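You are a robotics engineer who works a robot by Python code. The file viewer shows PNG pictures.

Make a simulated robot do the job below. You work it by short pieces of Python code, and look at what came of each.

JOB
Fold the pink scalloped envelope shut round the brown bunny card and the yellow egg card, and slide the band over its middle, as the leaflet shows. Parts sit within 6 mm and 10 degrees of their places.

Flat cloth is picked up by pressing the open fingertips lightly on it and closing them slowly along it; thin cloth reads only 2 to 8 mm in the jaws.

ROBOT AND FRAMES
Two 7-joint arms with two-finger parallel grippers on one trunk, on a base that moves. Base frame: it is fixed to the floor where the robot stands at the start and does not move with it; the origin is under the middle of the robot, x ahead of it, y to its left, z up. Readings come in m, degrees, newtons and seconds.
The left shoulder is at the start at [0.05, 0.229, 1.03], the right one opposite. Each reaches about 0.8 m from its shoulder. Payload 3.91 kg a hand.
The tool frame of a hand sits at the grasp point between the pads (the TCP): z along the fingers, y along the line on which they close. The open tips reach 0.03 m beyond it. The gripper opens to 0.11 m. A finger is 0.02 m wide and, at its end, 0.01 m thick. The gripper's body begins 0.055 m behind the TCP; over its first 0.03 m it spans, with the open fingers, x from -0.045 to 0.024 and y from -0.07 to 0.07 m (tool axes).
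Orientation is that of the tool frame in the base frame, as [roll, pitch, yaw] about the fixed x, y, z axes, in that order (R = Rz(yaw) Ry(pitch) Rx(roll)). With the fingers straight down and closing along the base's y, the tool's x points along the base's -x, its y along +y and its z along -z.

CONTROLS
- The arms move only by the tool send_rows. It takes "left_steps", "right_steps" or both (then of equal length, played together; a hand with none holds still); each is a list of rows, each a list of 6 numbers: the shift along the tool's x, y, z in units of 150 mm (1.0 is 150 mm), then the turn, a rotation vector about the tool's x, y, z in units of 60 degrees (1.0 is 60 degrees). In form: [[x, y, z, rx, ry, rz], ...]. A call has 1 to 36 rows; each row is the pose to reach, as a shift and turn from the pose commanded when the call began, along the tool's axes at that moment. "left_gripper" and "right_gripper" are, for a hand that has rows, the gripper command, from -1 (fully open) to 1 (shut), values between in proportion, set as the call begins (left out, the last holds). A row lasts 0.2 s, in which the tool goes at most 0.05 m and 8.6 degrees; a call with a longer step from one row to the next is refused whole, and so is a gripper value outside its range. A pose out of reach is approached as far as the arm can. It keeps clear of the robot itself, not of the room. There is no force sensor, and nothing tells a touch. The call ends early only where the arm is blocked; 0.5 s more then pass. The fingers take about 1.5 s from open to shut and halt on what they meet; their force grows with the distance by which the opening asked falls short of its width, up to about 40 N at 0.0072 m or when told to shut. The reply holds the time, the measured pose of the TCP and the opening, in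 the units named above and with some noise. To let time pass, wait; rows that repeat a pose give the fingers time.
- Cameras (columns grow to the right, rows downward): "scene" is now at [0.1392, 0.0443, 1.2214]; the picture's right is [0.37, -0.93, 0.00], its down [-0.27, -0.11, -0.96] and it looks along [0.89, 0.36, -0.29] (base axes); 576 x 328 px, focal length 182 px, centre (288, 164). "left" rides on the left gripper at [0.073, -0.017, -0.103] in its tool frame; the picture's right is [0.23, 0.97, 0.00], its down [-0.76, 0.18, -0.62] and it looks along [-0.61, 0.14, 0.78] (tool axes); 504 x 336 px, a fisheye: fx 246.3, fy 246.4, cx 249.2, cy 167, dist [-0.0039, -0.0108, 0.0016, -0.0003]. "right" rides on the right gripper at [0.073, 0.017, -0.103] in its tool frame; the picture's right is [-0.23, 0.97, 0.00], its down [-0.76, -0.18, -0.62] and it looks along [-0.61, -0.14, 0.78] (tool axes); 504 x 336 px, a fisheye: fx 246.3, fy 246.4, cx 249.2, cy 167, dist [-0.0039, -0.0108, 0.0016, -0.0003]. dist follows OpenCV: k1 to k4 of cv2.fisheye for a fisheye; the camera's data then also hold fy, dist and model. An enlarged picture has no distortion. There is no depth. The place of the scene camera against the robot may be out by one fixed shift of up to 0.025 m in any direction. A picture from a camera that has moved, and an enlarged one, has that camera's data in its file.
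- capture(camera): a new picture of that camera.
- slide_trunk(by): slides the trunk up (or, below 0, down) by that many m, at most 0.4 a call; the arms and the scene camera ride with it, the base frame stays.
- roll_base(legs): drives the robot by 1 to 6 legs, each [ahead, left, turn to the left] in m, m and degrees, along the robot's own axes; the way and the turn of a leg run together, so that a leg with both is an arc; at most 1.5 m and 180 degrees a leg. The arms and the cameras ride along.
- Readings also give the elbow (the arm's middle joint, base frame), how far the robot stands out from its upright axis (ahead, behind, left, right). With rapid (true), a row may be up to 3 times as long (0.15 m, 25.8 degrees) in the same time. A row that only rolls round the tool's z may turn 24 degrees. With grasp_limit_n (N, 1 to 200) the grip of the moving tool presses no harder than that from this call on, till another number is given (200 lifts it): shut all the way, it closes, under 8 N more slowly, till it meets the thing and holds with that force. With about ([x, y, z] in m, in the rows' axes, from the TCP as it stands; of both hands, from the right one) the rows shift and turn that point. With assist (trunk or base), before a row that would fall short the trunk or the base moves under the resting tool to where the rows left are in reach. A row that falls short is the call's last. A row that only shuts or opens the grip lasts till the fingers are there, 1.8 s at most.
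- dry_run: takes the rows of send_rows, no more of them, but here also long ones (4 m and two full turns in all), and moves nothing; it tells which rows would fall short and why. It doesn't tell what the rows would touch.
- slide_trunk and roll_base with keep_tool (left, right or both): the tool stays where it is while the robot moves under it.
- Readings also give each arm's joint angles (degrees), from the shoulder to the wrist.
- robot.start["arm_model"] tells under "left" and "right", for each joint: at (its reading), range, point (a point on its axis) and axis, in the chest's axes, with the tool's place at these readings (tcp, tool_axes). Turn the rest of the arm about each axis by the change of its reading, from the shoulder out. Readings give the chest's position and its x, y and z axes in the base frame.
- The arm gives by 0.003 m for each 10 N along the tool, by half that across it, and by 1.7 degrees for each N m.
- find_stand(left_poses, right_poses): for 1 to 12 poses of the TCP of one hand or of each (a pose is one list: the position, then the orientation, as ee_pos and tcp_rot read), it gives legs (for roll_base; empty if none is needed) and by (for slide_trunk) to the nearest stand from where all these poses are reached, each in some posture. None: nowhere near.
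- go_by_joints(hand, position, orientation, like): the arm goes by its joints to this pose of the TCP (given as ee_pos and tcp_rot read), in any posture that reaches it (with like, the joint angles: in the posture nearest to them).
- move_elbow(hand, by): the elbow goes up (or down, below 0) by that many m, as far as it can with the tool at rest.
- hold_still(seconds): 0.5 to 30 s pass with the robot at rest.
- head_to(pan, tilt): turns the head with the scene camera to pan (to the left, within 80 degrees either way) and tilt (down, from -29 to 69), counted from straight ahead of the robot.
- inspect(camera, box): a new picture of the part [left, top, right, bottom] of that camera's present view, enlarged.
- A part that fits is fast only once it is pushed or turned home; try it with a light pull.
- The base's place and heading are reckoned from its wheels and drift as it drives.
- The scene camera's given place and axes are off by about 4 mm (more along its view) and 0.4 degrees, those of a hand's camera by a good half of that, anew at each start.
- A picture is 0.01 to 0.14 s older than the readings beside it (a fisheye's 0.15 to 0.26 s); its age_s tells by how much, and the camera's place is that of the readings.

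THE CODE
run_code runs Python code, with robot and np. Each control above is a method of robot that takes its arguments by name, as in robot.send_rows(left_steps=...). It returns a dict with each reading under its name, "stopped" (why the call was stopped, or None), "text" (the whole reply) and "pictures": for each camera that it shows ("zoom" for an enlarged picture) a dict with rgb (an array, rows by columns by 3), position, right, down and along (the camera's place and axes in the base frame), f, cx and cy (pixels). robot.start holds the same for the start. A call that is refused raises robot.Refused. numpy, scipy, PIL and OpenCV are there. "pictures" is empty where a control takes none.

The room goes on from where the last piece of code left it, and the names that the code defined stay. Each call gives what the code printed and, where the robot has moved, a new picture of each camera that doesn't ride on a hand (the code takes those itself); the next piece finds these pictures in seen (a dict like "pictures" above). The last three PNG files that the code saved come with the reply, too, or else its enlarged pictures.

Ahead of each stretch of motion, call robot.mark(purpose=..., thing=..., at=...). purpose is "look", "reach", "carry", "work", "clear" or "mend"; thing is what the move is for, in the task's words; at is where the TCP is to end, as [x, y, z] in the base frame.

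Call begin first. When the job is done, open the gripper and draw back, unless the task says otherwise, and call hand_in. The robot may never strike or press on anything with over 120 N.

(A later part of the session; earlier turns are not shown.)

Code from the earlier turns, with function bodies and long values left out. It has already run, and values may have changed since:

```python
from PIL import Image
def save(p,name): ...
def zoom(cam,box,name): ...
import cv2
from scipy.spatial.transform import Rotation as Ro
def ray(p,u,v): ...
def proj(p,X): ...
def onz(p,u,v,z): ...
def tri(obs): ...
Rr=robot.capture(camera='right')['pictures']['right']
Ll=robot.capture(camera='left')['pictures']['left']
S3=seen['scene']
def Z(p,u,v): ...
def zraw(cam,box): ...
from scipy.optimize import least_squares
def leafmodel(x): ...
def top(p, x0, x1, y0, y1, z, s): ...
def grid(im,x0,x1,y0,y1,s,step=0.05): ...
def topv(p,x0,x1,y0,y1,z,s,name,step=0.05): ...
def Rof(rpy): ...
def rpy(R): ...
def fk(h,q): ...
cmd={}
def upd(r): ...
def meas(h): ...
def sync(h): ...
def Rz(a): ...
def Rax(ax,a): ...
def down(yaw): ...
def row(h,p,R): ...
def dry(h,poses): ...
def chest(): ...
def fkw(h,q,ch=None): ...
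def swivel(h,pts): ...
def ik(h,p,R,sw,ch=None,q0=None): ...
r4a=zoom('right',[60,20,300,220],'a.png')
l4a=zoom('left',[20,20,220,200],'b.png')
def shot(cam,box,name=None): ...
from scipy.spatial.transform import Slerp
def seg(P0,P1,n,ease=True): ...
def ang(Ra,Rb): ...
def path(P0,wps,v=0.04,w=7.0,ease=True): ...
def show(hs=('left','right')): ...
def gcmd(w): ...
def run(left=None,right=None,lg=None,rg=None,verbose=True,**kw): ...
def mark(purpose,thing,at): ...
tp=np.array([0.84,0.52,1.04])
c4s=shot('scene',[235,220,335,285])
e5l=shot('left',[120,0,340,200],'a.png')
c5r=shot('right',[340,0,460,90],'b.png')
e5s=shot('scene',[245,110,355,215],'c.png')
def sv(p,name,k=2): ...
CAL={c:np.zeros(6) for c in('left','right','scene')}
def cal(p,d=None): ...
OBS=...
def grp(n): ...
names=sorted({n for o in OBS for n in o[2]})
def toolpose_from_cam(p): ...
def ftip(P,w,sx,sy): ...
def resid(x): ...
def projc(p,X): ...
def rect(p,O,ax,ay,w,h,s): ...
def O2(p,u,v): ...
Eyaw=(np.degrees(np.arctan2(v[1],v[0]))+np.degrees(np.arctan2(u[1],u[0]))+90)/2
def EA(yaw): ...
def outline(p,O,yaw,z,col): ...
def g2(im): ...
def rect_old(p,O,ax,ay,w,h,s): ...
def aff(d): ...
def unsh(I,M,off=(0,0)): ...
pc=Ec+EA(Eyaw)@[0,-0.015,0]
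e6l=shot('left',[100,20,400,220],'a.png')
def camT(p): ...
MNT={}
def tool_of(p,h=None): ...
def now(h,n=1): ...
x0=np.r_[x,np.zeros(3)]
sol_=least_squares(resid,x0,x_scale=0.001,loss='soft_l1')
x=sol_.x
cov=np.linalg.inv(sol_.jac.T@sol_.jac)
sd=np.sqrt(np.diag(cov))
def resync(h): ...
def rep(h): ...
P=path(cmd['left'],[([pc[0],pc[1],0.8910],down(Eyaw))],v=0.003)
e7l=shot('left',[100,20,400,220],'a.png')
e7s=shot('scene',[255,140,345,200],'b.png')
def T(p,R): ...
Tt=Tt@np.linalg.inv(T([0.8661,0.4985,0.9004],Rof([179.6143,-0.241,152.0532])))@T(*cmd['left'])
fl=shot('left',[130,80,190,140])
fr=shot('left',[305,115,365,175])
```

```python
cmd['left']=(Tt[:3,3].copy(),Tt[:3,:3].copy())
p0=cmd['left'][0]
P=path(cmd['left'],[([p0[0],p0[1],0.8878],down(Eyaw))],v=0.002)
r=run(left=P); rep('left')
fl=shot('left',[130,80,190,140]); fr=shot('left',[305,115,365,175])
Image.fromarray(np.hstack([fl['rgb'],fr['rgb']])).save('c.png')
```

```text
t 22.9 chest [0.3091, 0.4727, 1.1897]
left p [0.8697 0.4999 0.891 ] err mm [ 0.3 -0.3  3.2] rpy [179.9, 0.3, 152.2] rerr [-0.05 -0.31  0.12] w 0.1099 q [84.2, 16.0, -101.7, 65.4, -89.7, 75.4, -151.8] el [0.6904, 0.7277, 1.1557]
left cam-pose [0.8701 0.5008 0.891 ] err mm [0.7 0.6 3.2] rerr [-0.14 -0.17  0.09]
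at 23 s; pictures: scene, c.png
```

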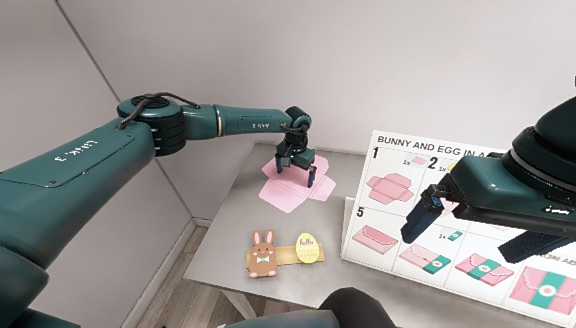

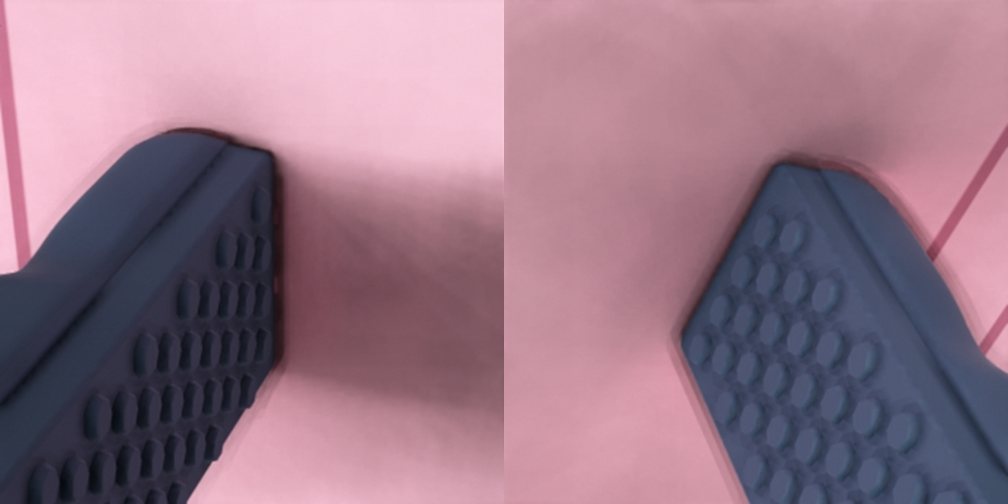

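```python
ZP=0.8612
resid0=resid
def resid(x): return np.r_[resid0(x),(x[21]-ZP)/0.0001]
sol_=least_squares(resid,x,x_scale=0.001,loss='soft_l1'); x=sol_.x
for i,c in enumerate(('left','right','scene')): print(c,x[6*i:6*i+3]*1000,np.degrees(x[6*i+3:6*i+6])); CAL[c]=x[6*i:6*i+6]
PT={n:np.r_[x[25+2*i:27+2*i],x[21+grp(n)]] for i,n in enumerate(names)}
print(x[21:25]); Ec=(PT['BL']+PT['BR']+PT['TL']+PT['TR'])/4; print(Ec)
ZT=0.8605
yaw1=-4.6; E1=np.array([0.82,0.605,ZP])
pn=E1+Rz(yaw1-Eyaw)@(cmd['left'][0]-Ec); pn[2]=0.8882
mark('carry','pink scalloped envelope',pn)
P=path(cmd['left'],[(pn,down(yaw1))],v=0.016,w=4)
print(dry('left',P))
r=run(left=P); rep('left')
e8s=shot('scene',[205,150,335,240],'b.png')
e8l=shot('left',[100,20,400,220],'a.png')
```

```text
left [-0.5348 -0.8055  3.25  ] [-0.1679  0.1943  0.0375]
right [-2.0544 -0.8899 -0.7017] [-0.142   0.1057 -0.1639]
scene [-1.424  12.4615 10.4604] [ 0.0846  0.1181 -0.1033]
[0.8612 0.8765 0.8763 0.8638]
[0.8821 0.493  0.8612]
every row is in reach
t 25.4 chest [0.3091, 0.473, 1.1949]
left p [0.8059 0.6048 0.8907] err mm [ 0.5 -1.8  2.5] rpy [-179.8, 0.3, 175.4] rerr [-0.22 -0.28 -0.  ] w 0.1099 q [85.8, 39.0, -104.9, 93.5, -94.7, 72.3, -123.0] el [0.6503, 0.8469, 1.1697]
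left cam-pose [0.8068 0.6056 0.8907] err mm [ 1.4 -0.9  2.5] rerr [-0.25 -0.27 -0.17]
at 25 s; pictures: scene, b.png, a.png
```

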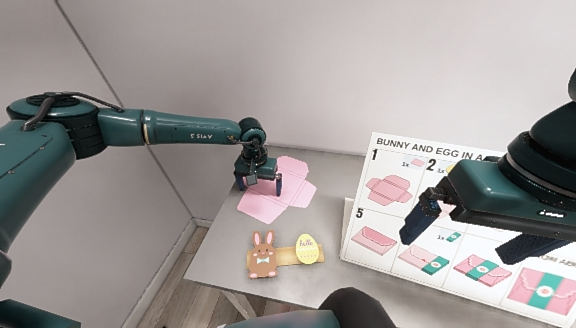

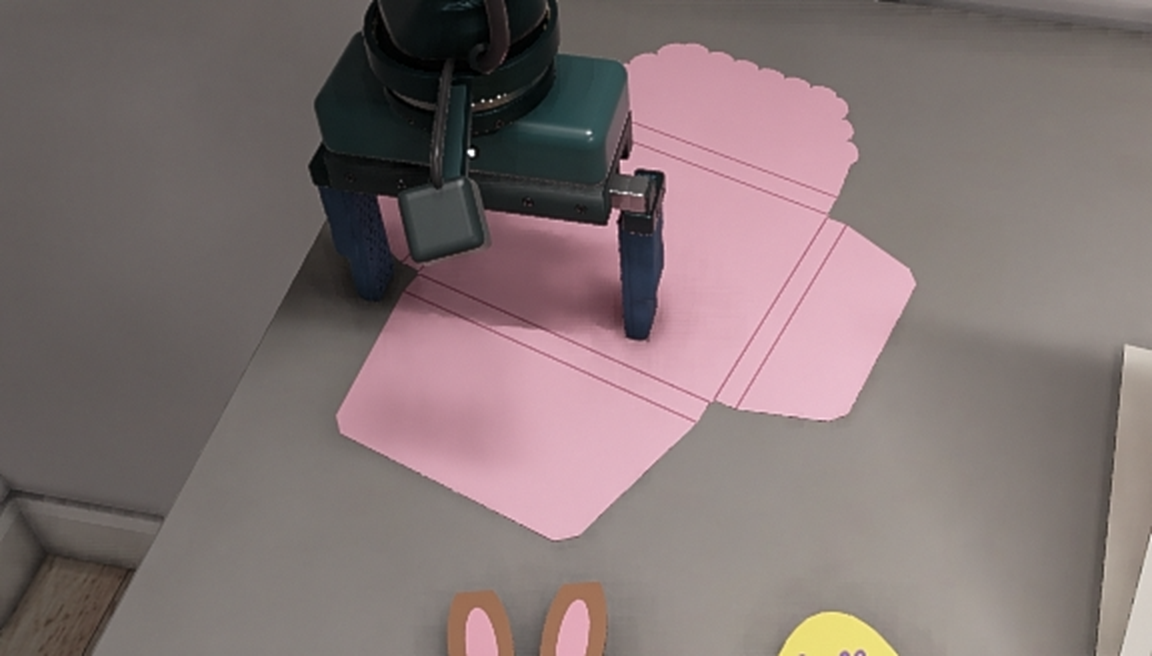

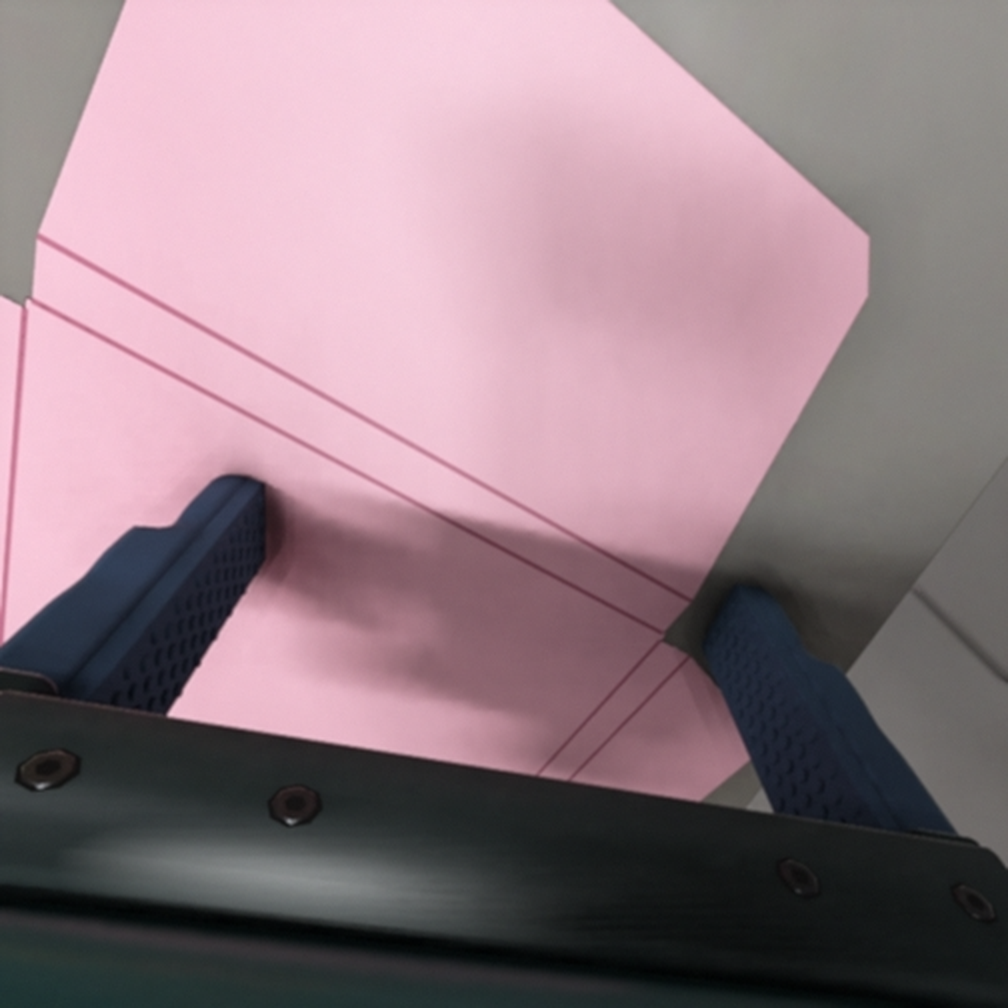

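```python
EMs={'BL':(-75,-59),'BR':(75,-59),'TL':(-75,59),'TR':(75,59),'gBL':(-73.7,-71.1),'gBR':(73.7,-71.1),'gTL':(-73.7,72.2),'gTR':(73.7,72.2),'gRb':(85,-57.6),'gRt':(85,57.6),'gLb':(-85,-57.6),'gLt':(-85,57.6),
'bf0':(57.8,-137),'bf1':(51,-143),'bf2':(-51,-143),'bf3':(-57.8,-137),'rf0':(121.2,-45.9),'rf1':(127,-39),'rf2':(127,39),'rf3':(121.2,45.9),'lf0':(-121.2,-45.9),'lf1':(-127,-39),'lf2':(-127,39),'lf3':(-121.2,45.9)}
def fitE(obs,z=ZP,model=None):
    model=model or EMs
    A=[];B=[]
    for p,d in obs:
        for n,uv in d.items():
            m=np.array(model[n],float)/1000; zz=z+(m[2] if len(m)>2 else 0)
            A.append(m[:2]); B.append(onz(*O2(p,*uv),zz)[:2])
    A=np.array(A);B=np.array(B)
    f=lambda t:(A@EA(t[2])[:2,:2].T+t[:2]-B).ravel()*1000
    s=least_squares(f,[*B.mean(0),-10]); print('centre',s.x[:2],'yaw %.2f'%s.x[2],'max res mm %.2f'%np.abs(s.fun).max())
    return np.r_[s.x[:2],z],s.x[2]
fitE([(e8s,dict(BR=(713,402),TR=(828,215),gBR=(695,422),gBL=(405,292),gTR=(837,197),gRb=(737,408),gRt=(846,225),rf2=(915,284),bf2=(339,432),bf3=(336,415)))])
Ec,Eyaw=fitE([(e8l,dict(BR=(27,301),BL=(666,637),gBR=(38,237),gBL=(692,601),bf2=(869,237),bf3=(868,296),gLb=(690,657)))])
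```

```text
centre [0.846  0.5593] yaw -21.80 max res mm 0.60
centre [0.8456 0.5591] yaw -21.48 max res mm 0.47
at 25 s; pictures: none, as the robot has not moved
```

```python
Byaw=10.85
BA_=EA(Byaw)
pb_=PT['knot']+BA_@[0,0.003,0]
mark('reach','brown bunny card',[pb_[0],pb_[1],0.903])
p0,R0=cmd['left']
def spline(P0,wps,v=0.035,w=6.5,nmin=2):
    # smooth path through waypoints with eased start and end
    from scipy.interpolate import PchipInterpolator
    Ps=[P0]+[(np.asarray(a[0],float),a[1]) for a in wps]
    d=[max(np.linalg.norm(b[0]-a[0])/v,ang(a[1],b[1])/w,0.3) for a,b in zip(Ps,Ps[1:])]
    s=np.r_[0,np.cumsum(d)]
    fp=PchipInterpolator(s,np.array([P[0] for P in Ps])); fr=Slerp(s,Ro.from_matrix([P[1] for P in Ps]))
    n=max(nmin,int(np.ceil(s[-1]*1.15)))
    while True:
        t=np.arange(1,n+1)/n; t=0.55*t+0.45*(3*t*t-2*t**3); t=np.minimum(t*s[-1],s[-1])
        out=[(fp(a),fr(a).as_matrix()) for a in t]
        Q=[P0]+out
        if all(np.linalg.norm(b[0]-a[0])<min(0.048,v*1.35) and ang(a[1],b[1])<8.4 for a,b in zip(Q,Q[1:])): return out
        n+=1
P=spline(cmd['left'],[(p0+[0,0,0.012],R0),(p0+[-0.04,-0.01,0.045],down(-2)),([pb_[0]+0.03,pb_[1]+0.008,0.945],down(8)),([pb_[0],pb_[1],0.922],down(Byaw))])
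print(len(P),dry('left',P))
r=run(left=P[:2],verbose=False)
r=run(left=P[2:],lg=0.082); rep('left')
b9=shot('left',[130,10,370,200],'a.png')
e9s=shot('scene',[225,150,335,230],'b.png')
```

```text
9 every row is in reach
t 28.1 chest [0.3096, 0.4732, 1.1953]
left p [0.5973 0.5564 0.9229] err mm [-0.8  2.5  0.9] rpy [-180.0, 0.1, -169.3] rerr [ 0.02 -0.1  -0.15] w 0.082 q [86.3, 38.2, -106.0, 135.2, -105.3, 79.3, -64.4] el [0.6532, 0.8464, 1.1729]
left cam-pose [0.5991 0.5563 0.9231] err mm [1.  2.4 1.1] rerr [-0.04 -0.   -0.18]
at 28 s; pictures: scene, a.png, b.png
```

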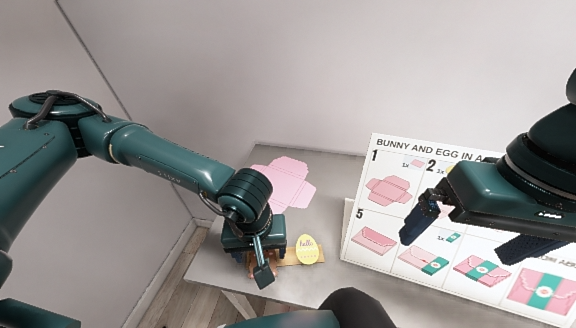

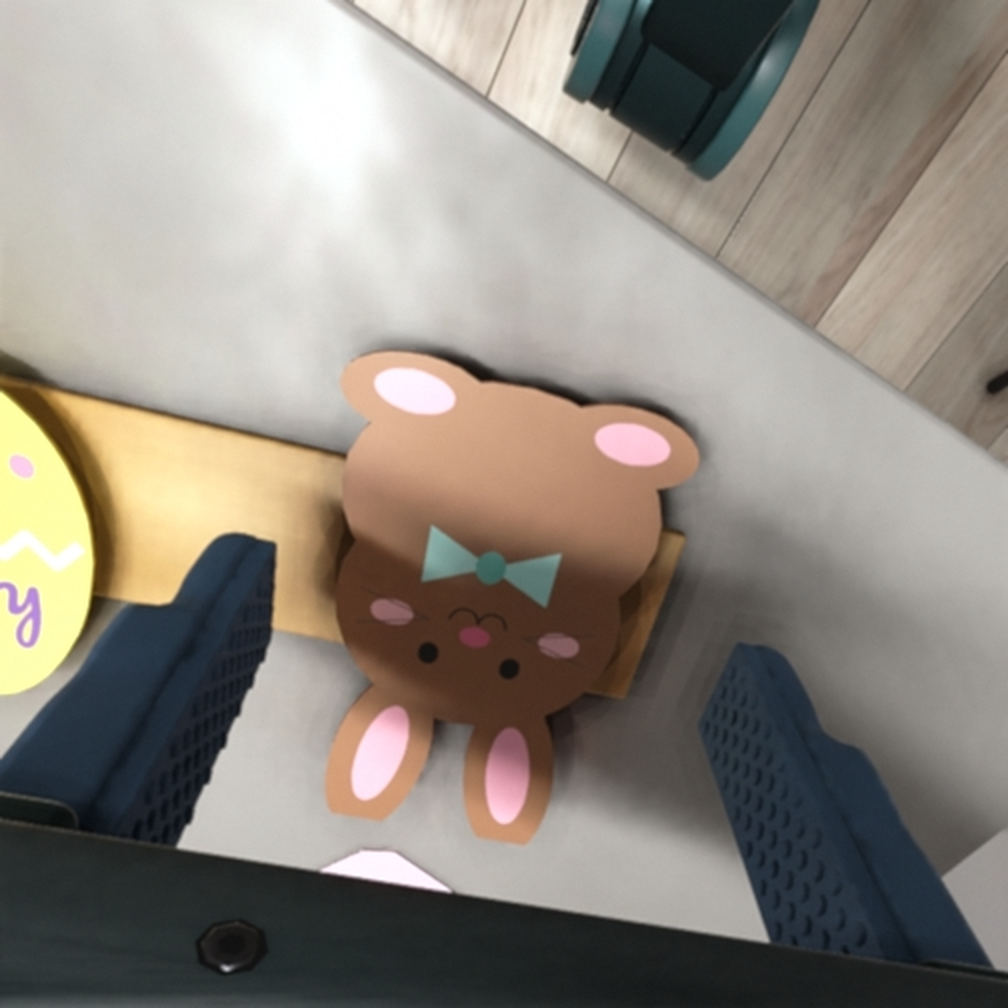

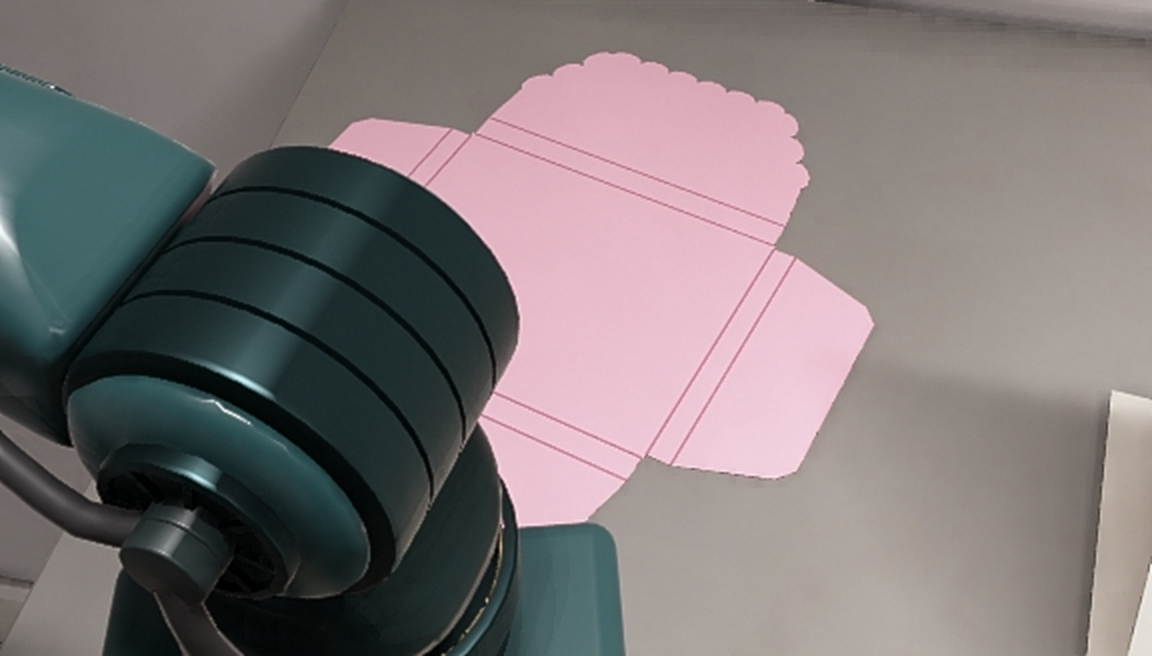

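```python
BM={n:((PT[n]-PT['knot'])@EA(Byaw))[:2]*1000 for n in('nose','knot','eyeR','eyeL','footR','footL')}
print(BM)
bp=dict(nose=(474,637),knot=(490,568),eyeR=(428,652),eyeL=(509,668),footR=(415,391),footL=(632,444))
for z in(0.8755,0.8765,0.8775):
    Bk,By=fitE([(b9,bp)],z,BM)
    a=onz(*O2(b9,415,391),z); b=onz(*O2(b9,632,444),z); print(np.linalg.norm(a-b),np.linalg.norm(BM['footR']-BM['footL']))
print(PT['knot'],tool_of(b9)[0])
print(tri([O2(b9,490,568),O2(c4s,351,397),O2(c5r,564,533)]))
Ec,Eyaw=fitE([(e9s,dict(BR=(644,457),TR=(775,246),TL=(473,133),gBR=(626,481),gTR=(785,226),gTL=(491,118),gRb=(672,465),gRt=(796,257),rf2=(874,324)))])
```

```text
{'nose': array([ 0.0152, 16.0223]), 'knot': array([0., 0.]), 'eyeR': array([ 8.8383, 22.0452]), 'eyeL': array([-8.9829, 21.9841]), 'footR': array([ 20.0157, -28.9369]), 'footL': array([-19.9201, -28.9502])}
centre [0.5926 0.5514] yaw 10.99 max res mm 0.48
0.039260767165582515 39.93577395786079
centre [0.5922 0.5512] yaw 10.99 max res mm 0.70
0.03899523861936185 39.93577395786079
centre [0.5918 0.5511] yaw 10.99 max res mm 0.92
0.03872971007314107 39.93577395786079
[0.5952 0.5533 0.8765] [0.5991 0.5563 0.9231]
(array([0.5939, 0.5525, 0.8776]), [0.0022932931108427283, 0.0012986110509269181, 0.0011678204936285685])
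centre [0.8451 0.5603] yaw -21.80 max res mm 0.75
at 28 s; pictures: none, as the robot has not moved
```

```python
rep('left')
b9b=shot('left',[130,10,370,200],'a.png')
def track(pa,pb,d,win=14):
    A=cv2.cvtColor(pa['rgb'],cv2.COLOR_RGB2GRAY); B=cv2.cvtColor(pb['rgb'],cv2.COLOR_RGB2GRAY)
    pts=np.array([[(u+0.5)/2-0.5,(v+0.5)/2-0.5] for u,v in d.values()],np.float32)
    q,st,_=cv2.calcOpticalFlowPyrLK(A,B,pts,None,winSize=(2*win+1,2*win+1),maxLevel=2)
    return {n:((a[0]+0.5)*2-0.5,(a[1]+0.5)*2-0.5) for n,a in zip(d,q)}
bp2=track(b9,b9b,bp); print(bp2)
for z in(0.8755,0.8765,0.8775):
    Bk,By=fitE([(b9b,bp2)],z,BM)
print(b9['age_s'],b9b['age_s'])
```

```text
left cam-pose [0.5991 0.5563 0.9231] err mm [1.  2.4 1.1] rerr [-0.04 -0.   -0.18]
{'nose': (np.float32(473.8015), np.float32(637.05975)), 'knot': (np.float32(489.663), np.float32(567.66907)), 'eyeR': (np.float32(427.8254), np.float32(652.0166)), 'eyeL': (np.float32(509.03476), np.float32(667.95166)), 'footR': (np.float32(414.23187), np.float32(390.7866)), 'footL': (np.float32(631.6792), np.float32(443.9084))}
centre [0.5926 0.5513] yaw 11.06 max res mm 0.50
centre [0.5922 0.5512] yaw 11.06 max res mm 0.72
centre [0.5918 0.551 ] yaw 11.06 max res mm 0.94
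0.195 0.195
at 28 s; pictures: a.png
```

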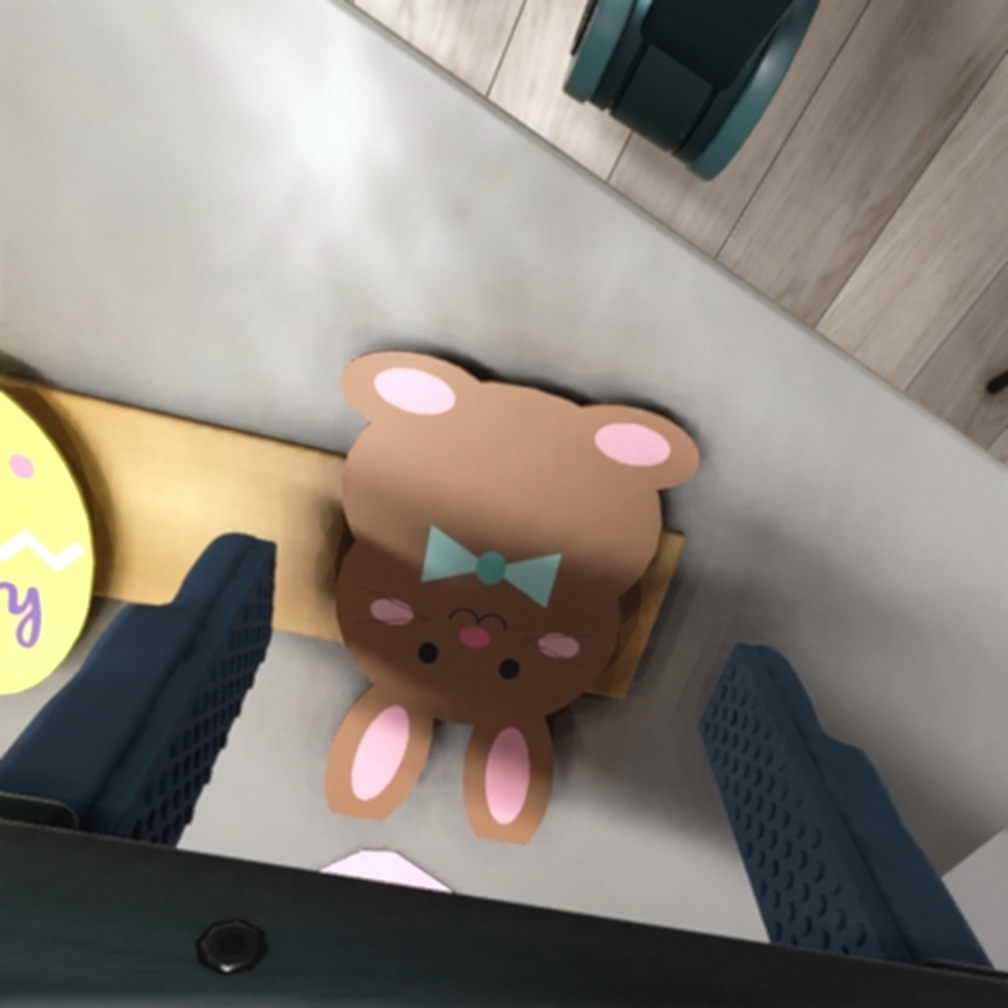

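```python
def fit4(obs,model,z0,yaw0=-10,tilt=False):
    def mk(t):
        A=EA(t[3])
        if tilt: A=A@Ro.from_rotvec(np.radians([t[4],t[5],0])).as_matrix()
        return A
    def f(t):
        o=[]
        for p,d in obs:
            M=np.array([np.r_[model[n],0][:3] for n in d])/1000
            o+=list((projc(p,M@mk(t).T+t[:3])*2-0.5-np.array(list(d.values()),float)).ravel())
        return np.array(o)
    p,d=obs[0]; c=np.mean([onz(*O2(p,*uv),z0) for uv in d.values()],0)
    s=least_squares(f,[*c,yaw0]+([0,0] if tilt else []),x_scale=[1e-3]*3+[1]*(3 if tilt else 1))
    print('fit',s.x,'rms px %.2f'%np.sqrt(np.mean(s.fun**2))); return s.x
fit4([(b9b,bp2)],BM,0.876,11)
fit4([(e7l,dict(BR=(151,280),BL=(878,468),gBR=(149,203),gBL=(908,413),gRb=(93,277),gLb=(914,488)))],EMs,ZP,-28)
fit4([(e6l,OBS[-1][2])],EMs,ZP,-28)
fit4([(e5l,OBS[2][2])],EMs,ZP,-28)
fit4([(e8l,dict(BR=(27,301),BL=(666,637),gBR=(38,237),gBL=(692,601),bf2=(869,237),bf3=(868,296),gLb=(690,657)))],EMs,ZP,-22)
fit4([(c4s,{n:OBS[5][2][n] for n in BM})],BM,0.876,11)
fit4([(c5r,{n:OBS[6][2][n] for n in BM})],BM,0.876,11)
```

```text
fit [ 0.5936  0.5517  0.8732 11.0537] rms px 0.36
fit [  0.8829   0.4929   0.8607 -27.9009] rms px 1.13
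fit [  0.8818   0.4927   0.8611 -28.2255] rms px 1.36
fit [  0.8824   0.4931   0.8619 -27.8281] rms px 0.78
fit [  0.8455   0.559    0.8614 -21.4893] rms px 1.03
fit [ 0.5949  0.5535  0.8776 11.0546] rms px 0.39
fit [ 0.5958  0.555   0.8753 10.8266] rms px 0.12
at 28 s; pictures: none, as the robot has not moved
```

```python
tg=np.array([0.5965,0.5523,0.9000])-np.array([0.0005,0.0012,0.0003])
mark('reach','brown bunny card',tg)
P=path(cmd['left'],[(tg,down(11.05))],v=0.008)
r=run(left=P,lg=0.072); Pn=rep('left')
b10=shot('left',[130,10,370,200],'a.png')
```

```text
t 29.3 chest [0.3096, 0.4733, 1.1953]
left p [0.5955 0.5524 0.9005] err mm [-0.5  1.3  0.8] rpy [-179.9, 0.1, -168.8] rerr [-0.08 -0.12  0.15] w 0.0722 q [83.3, 36.7, -108.1, 133.3, -109.5, 78.0, -63.3] el [0.6574, 0.8374, 1.1585]
left cam-pose [0.5976 0.5536 0.8999] err mm [1.6 2.5 0.2] rerr [-0.02 -0.    0.02]
at 29 s; pictures: scene, a.png
```

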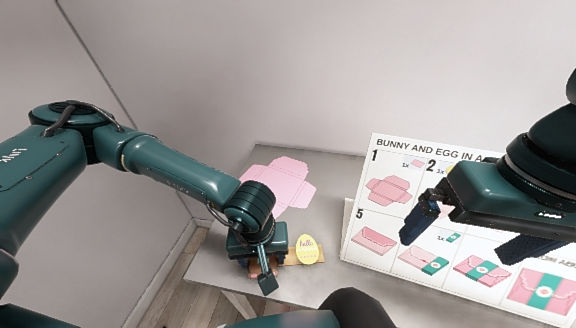

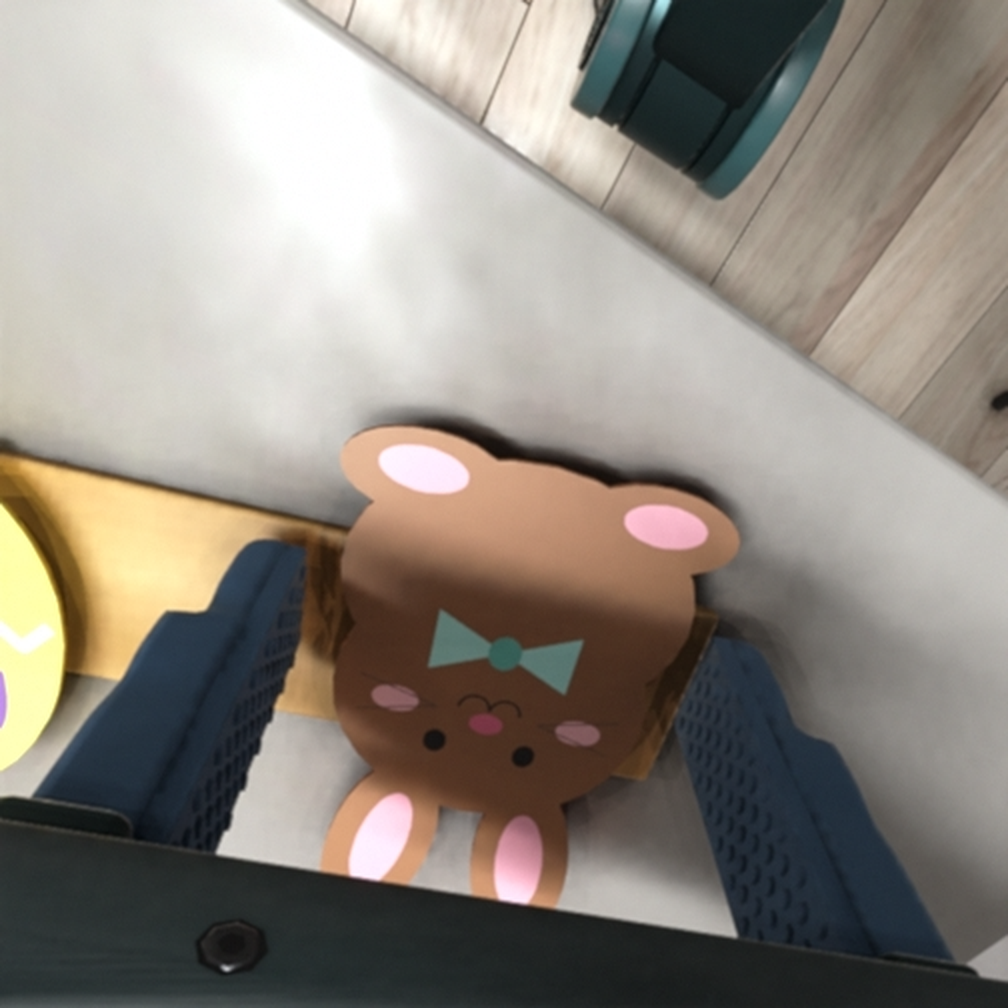

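```python
bp3=dict(nose=(485,724),knot=(505,654),eyeR=(434,740),eyeL=(522,756),footR=(423,469),footL=(666,527))
t=fit4([(b10,bp3)],BM,0.874,11)
Pn=tool_of(b10); print('bunny top above tips mm',(t[2]-(Pn[0][2]-0.03))*1000,'knot in tool',Pn[1].T@(t[:3]-Pn[0]))
if t[2]-(Pn[0][2]-0.03)>0.0022:
    r=run(left=[cmd['left']],lg=0.0,grasp_limit_n=6); rep('left')
    b11=shot('left',[130,10,370,200],'a.png')
```

```text
fit [ 0.5962  0.5538  0.8743 10.9246] rms px 0.28
bunny top above tips mm 4.413039018110632 knot in tool [0.0013 0.0005 0.0256]
t 30.4 chest [0.3096, 0.4732, 1.1953]
left p [0.5955 0.5523 0.9005] err mm [-0.5  1.2  0.8] rpy [-179.9, 0.1, -168.8] rerr [-0.08 -0.12  0.15] w 0.0611 q [83.3, 36.7, -108.1, 133.3, -109.6, 78.0, -63.3] el [0.6574, 0.8374, 1.1585]
left cam-pose [0.5976 0.5535 0.8998] err mm [1.6 2.4 0.1] rerr [-0.03 -0.02  0.02]
at 30 s; pictures: scene, a.png
```

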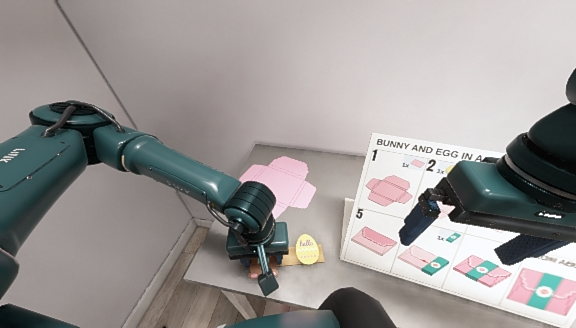

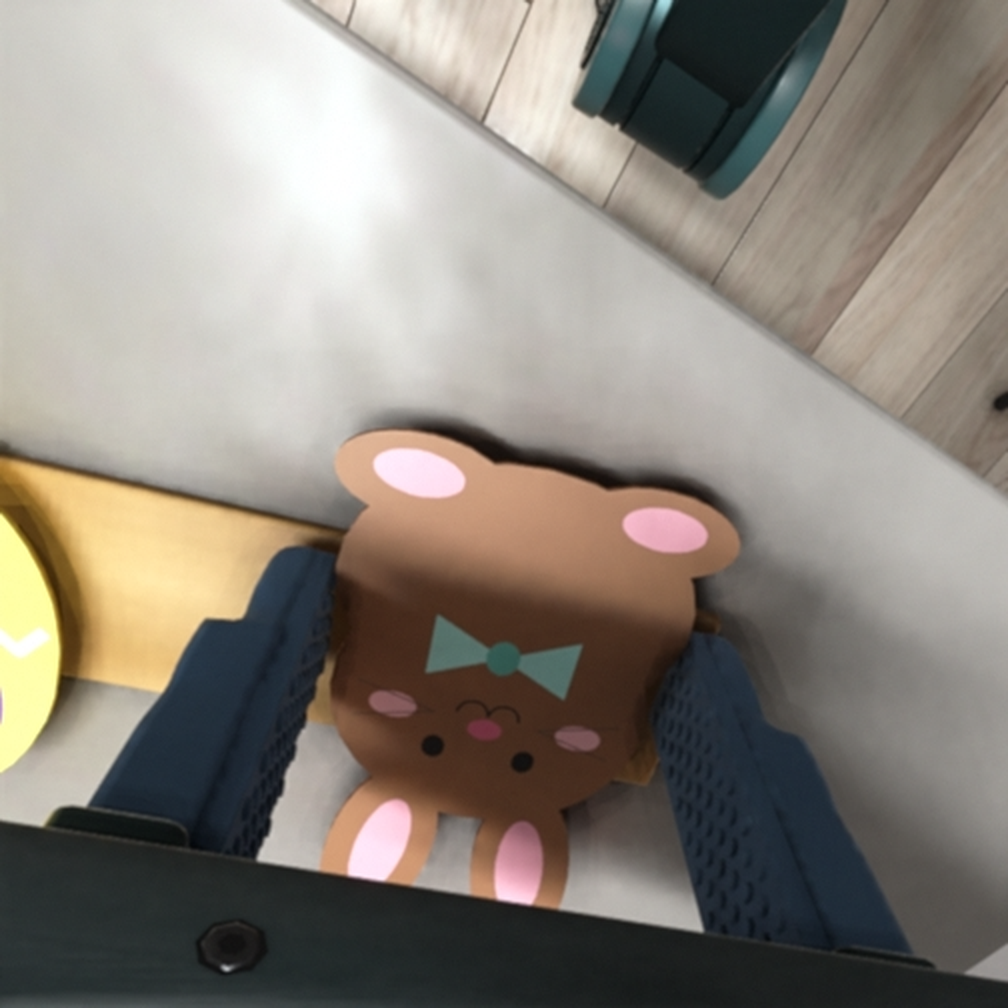

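```python
bp4=track(b10,b11,bp3)
t=fit4([(b11,bp4)],BM,0.874,11)
Pn=tool_of(b11); kt=Pn[1].T@(t[:3]-Pn[0]); dyaw=t[3]-(rpy(Pn[1])[2]+180)%360; print('knot in tool',kt,'dyaw',dyaw)
Ec=np.array([0.8455,0.5595,ZP]); Eyaw=-21.6
Rp=down(Eyaw-dyaw); kn=Ec+EA(Eyaw)@[-0.033,-0.019,0]; pp=kn-Rp@kt; pp[2]=0.8917
mark('carry','brown bunny card',pp)
p0,R0=cmd['left']
P=spline(cmd['left'],[(p0+[0,0,0.015],R0),(p0+[0.05,0.01,0.04],down(5)),(pp+[-0.04,-0.005,0.04],down(-17)),(pp+[0,0,0.010],Rp)],v=0.03)
P+= [(pp+[0,0,0.009],Rp)]*2
print(len(P),dry('left',P))
r=run(left=P); rep('left')
b12=shot('left',[100,20,400,220],'a.png')
e12=shot('scene',[225,150,335,230],'b.png')
```

```text
fit [ 0.5963  0.5533  0.8762 11.4214] rms px 0.45
knot in tool [0.0014 0.0001 0.0236] dyaw 0.3524881905317372
13 every row is in reach
t 33.3 chest [0.308, 0.4723, 1.1971]
left p [0.8409 0.5966 0.9018] err mm [-0.3 -0.   1.1] rpy [-179.7, 0.0, 158.0] rerr [-0.28  0.11 -0.05] w 0.0611 q [85.2, 34.5, -102.1, 83.7, -92.2, 74.8, -146.0] el [0.6615, 0.8284, 1.1679]
left cam-pose [0.8415 0.5986 0.9009] err mm [0.3 2.  0.2] rerr [-0.13  0.19 -0.09]
at 33 s; pictures: scene, a.png, b.png
```

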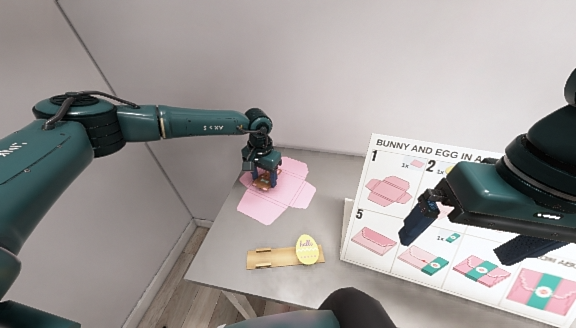

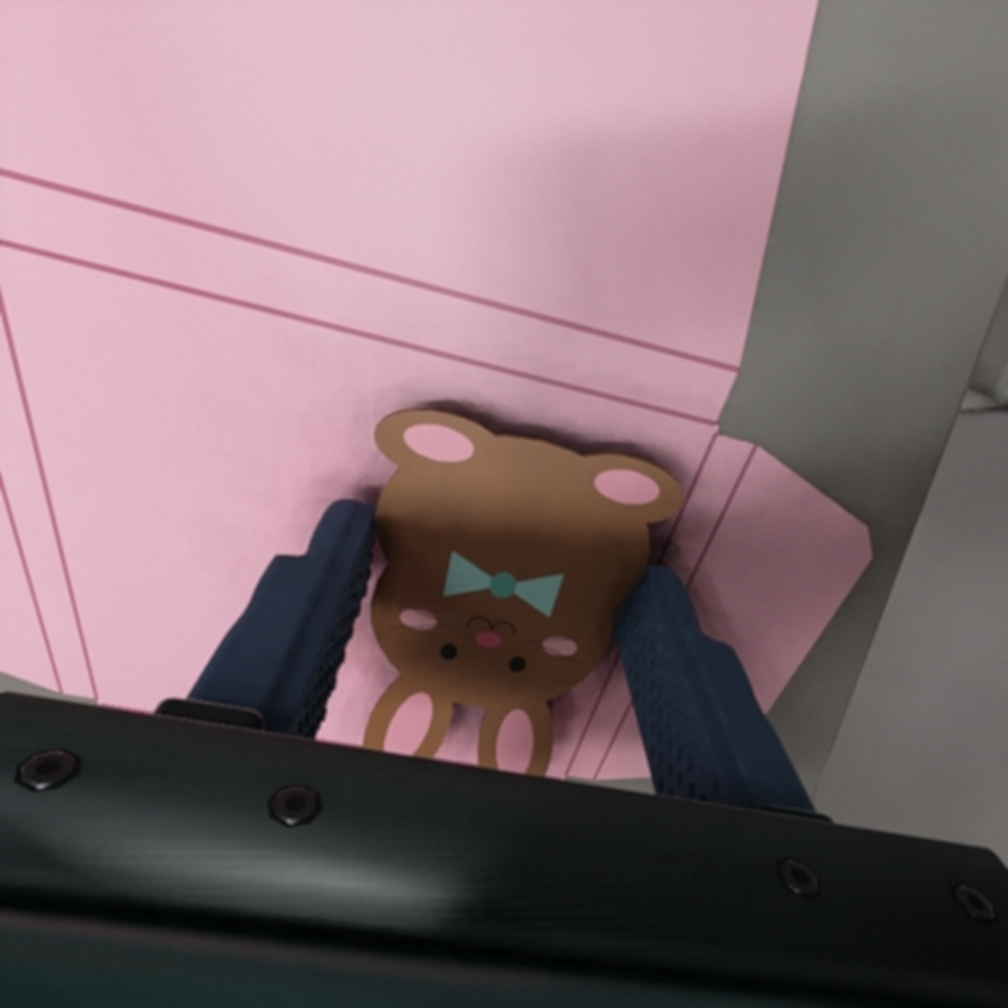

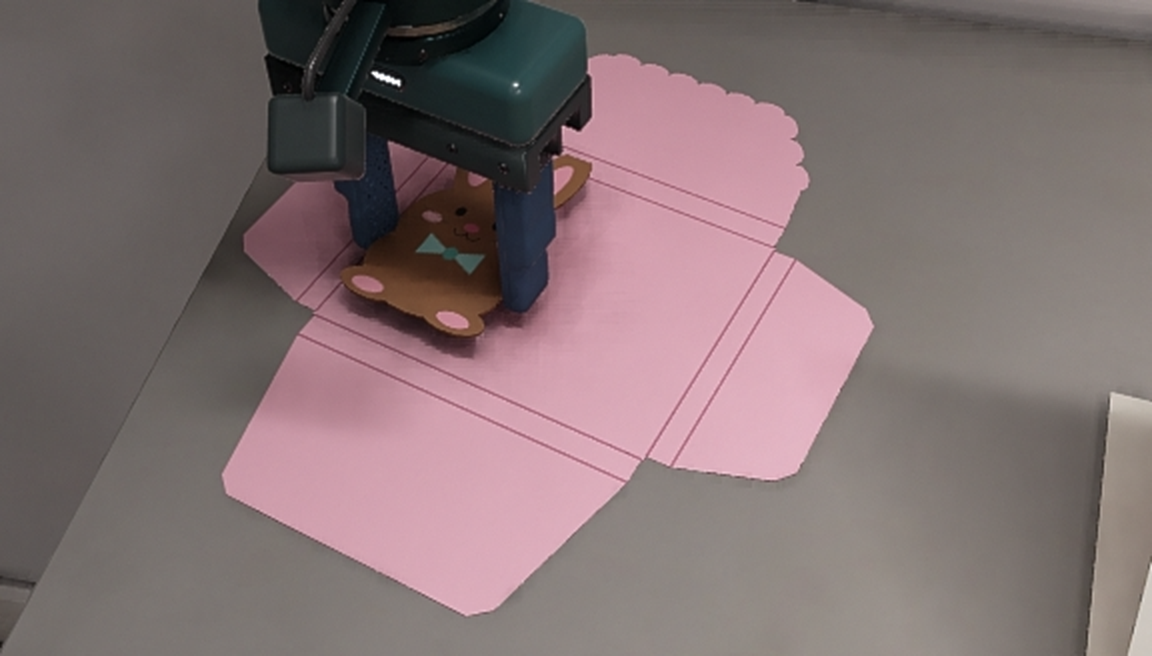

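```python
tb=fit4([(b12,dict(nose=(488,639),knot=(503,585),eyeR=(448,652),eyeL=(517,664),footR=(438,443),footL=(626,486)))],BM,0.876,-21,tilt=True)
E_,y_=fitE([(b12,dict(BL=(718,425),gBL=(739,371),gLb=(756,447),lf0=(868,527),lf1=(873,556),TL=(567,778),gLt=(595,779)))])
E2_,y2_=fitE([(e12,dict(BR=(644,459),TR=(775,248),BL=(314,313),gBR=(626,482),gBL=(299,334),gTR=(785,228),gRb=(672,467),gRt=(796,259),rf2=(874,326),bf2=(226,494),bf3=(222,475)))])
print('knot in E',(tb[:3]-E_)@EA(y_)*1000,'dyaw',tb[3]-y_, tool_of(b12)[0])
```

```text
fit [  0.8403   0.5992   0.8772 -21.7663  -0.0052  -0.5598] rms px 0.31
centre [0.845  0.5602] yaw -21.54 max res mm 1.14
centre [0.8449 0.5605] yaw -21.73 max res mm 0.69
knot in E [-34.5844 -18.7432  16.0302] dyaw -0.23003253227840403 [0.8415 0.5986 0.9009]
at 33 s; pictures: none, as the robot has not moved
```

```python
p0,R0=cmd['left']
tg=p0+EA(Eyaw)@[0.0014,-0.0002,0]; tg[2]=0.8912
mark('carry','brown bunny card',tg)
r=run(left=path(cmd['left'],[(tg,Rz(0.2)@R0)],v=0.004),verbose=False)
mark('clear','brown bunny card',tg+[0,0,0.03])
r=run(left=[cmd['left']],lg=0.070); rep('left')
b13=shot('left',[100,20,400,220],'a.png')
```

```text
t 35.0 chest [0.308, 0.4723, 1.1972]
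left p [0.841  0.5971 0.8929] err mm [0.5 1.7 1.7] rpy [-179.7, 0.0, 158.0] rerr [-0.28  0.11 -0.25] w 0.0698 q [85.1, 33.9, -103.8, 83.1, -92.0, 73.1, -145.9] el [0.6647, 0.8226, 1.1686]
left cam-pose [0.8418 0.5977 0.8913] err mm [1.2 2.3 0.1] rerr [-0.22  0.14 -0.13]
at 35 s; pictures: scene, a.png
```

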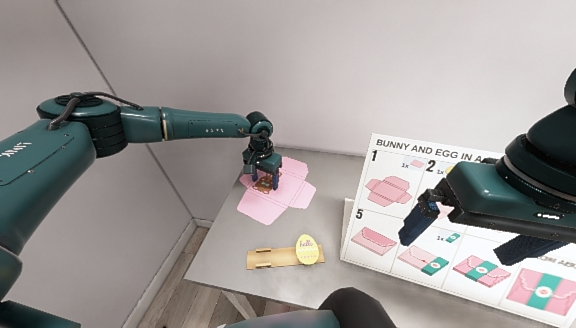

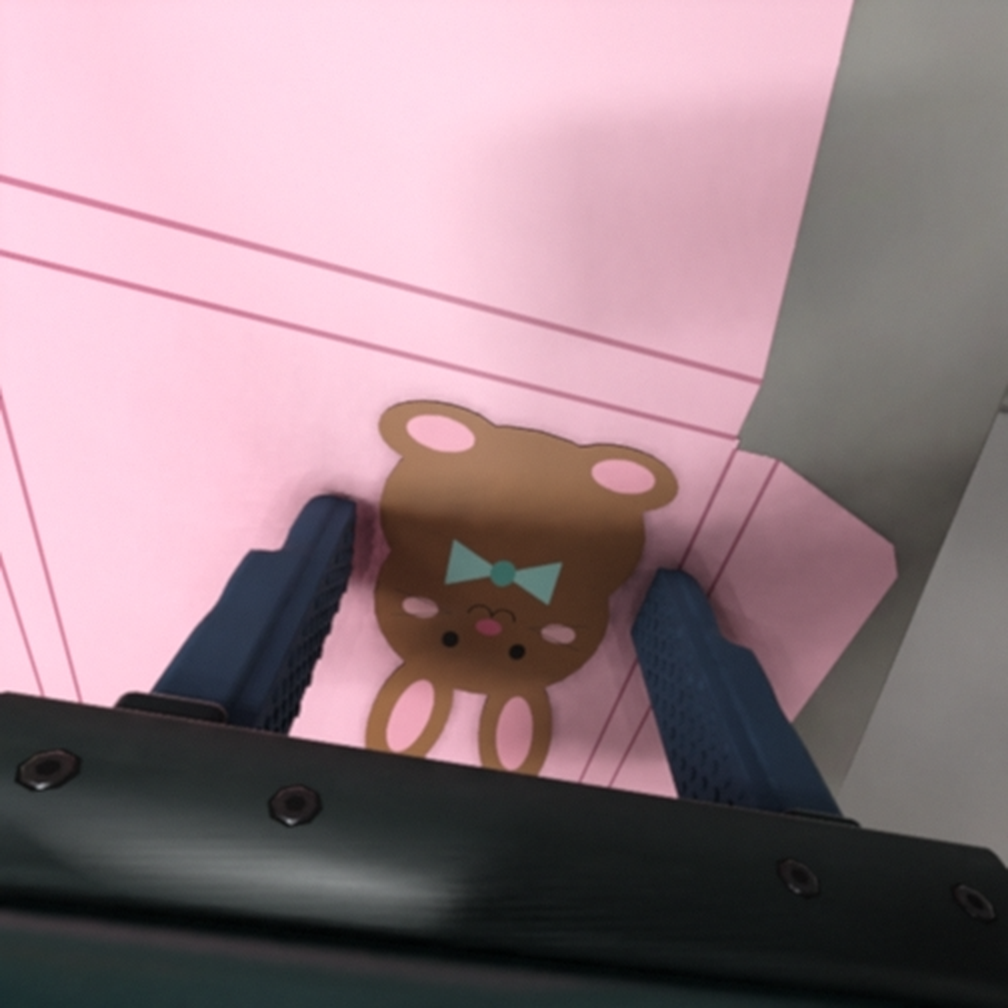

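```python
tb=fit4([(b13,dict(nose=(489,627),knot=(502,573),eyeR=(450,639),eyeL=(517,652),footR=(440,433),footL=(622,476)))],BM,0.863,-21)
E_,y_=fitE([(b13,dict(BL=(738,439),gBL=(762,381),gLb=(778,461),lf0=(894,544),lf1=(897,575)))])
print('knot in E',(tb[:3]-E_)@EA(y_)*1000,'dyaw',tb[3]-y_)
LBL=onz(*O2(r4a,604,198),ZT); LTL=tri([O2(r4a,566,628),(cal(dict(S3,cam='scene')),324,103.5)]); print(LBL)
S9=dict(seen['scene'],cam='scene')
print(tri([O2(l4a|{'cam':'left'},345,864),O2(e5s,1033,124)]))
Gyaw=10.9; Gd=(PT['dot1']+PT['dot5'])/2; pg=Gd+EA(Gyaw)@[-0.0003,0.016,0]; print(pg)
mark('reach','yellow egg card',[pg[0],pg[1],0.903])
p0,R0=cmd['left']; o=np.array([-0.001,-0.002,0])
P=spline(cmd['left'],[(p0+[0,0,0.015],R0),(p0+[-0.05,-0.025,0.045],down(-15)),([pg[0]+0.03,pg[1]+0.025,0.94],down(7)),(np.r_[pg[:2],0.917]+o,down(Gyaw))])
P+=[(np.r_[pg[:2],0.916]+o,down(Gyaw))]*2
print(len(P),dry('left',P))
```

```text
fit [  0.8403   0.5983   0.8625 -21.4619] rms px 0.41
centre [0.8442 0.5604] yaw -22.00 max res mm 0.70
knot in E [-33.661  -17.7697   1.2908] dyaw 0.5346652453236445
[0.6204 0.3732 0.8605]
(array([0.766, 0.347, 1.126]), [6.846286119029418e-05, 6.846286119023121e-05])
[0.6307 0.4538 0.8763]
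12 every row is in reach
at 35 s; pictures: scene
```

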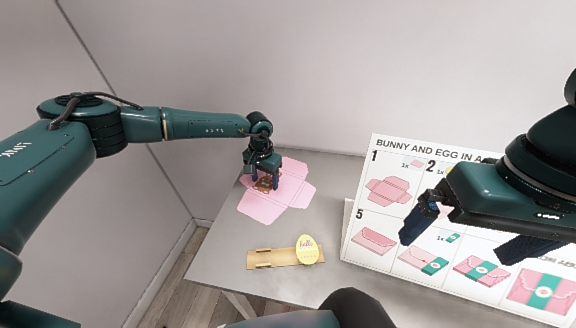

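```python
r=run(left=P); rep('left')
g1=shot('left',[130,10,370,200],'a.png')
e14=shot('scene',[225,150,335,230],'b.png')
```

```text
t 37.6 chest [0.3097, 0.4745, 1.2005]
left p [0.6297 0.452  0.9168] err mm [-0.   0.2  0.8] rpy [179.8, 0.1, -169.1] rerr [ 0.22 -0.06  0.  ] w 0.0698 q [85.6, 17.6, -103.9, 115.5, -100.5, 78.3, -63.6] el [0.6903, 0.7391, 1.173]
left cam-pose [0.6299 0.4542 0.9171] err mm [0.2 2.4 1.1] rerr [ 0.12  0.08 -0.09]
at 38 s; pictures: scene, a.png, b.png
```

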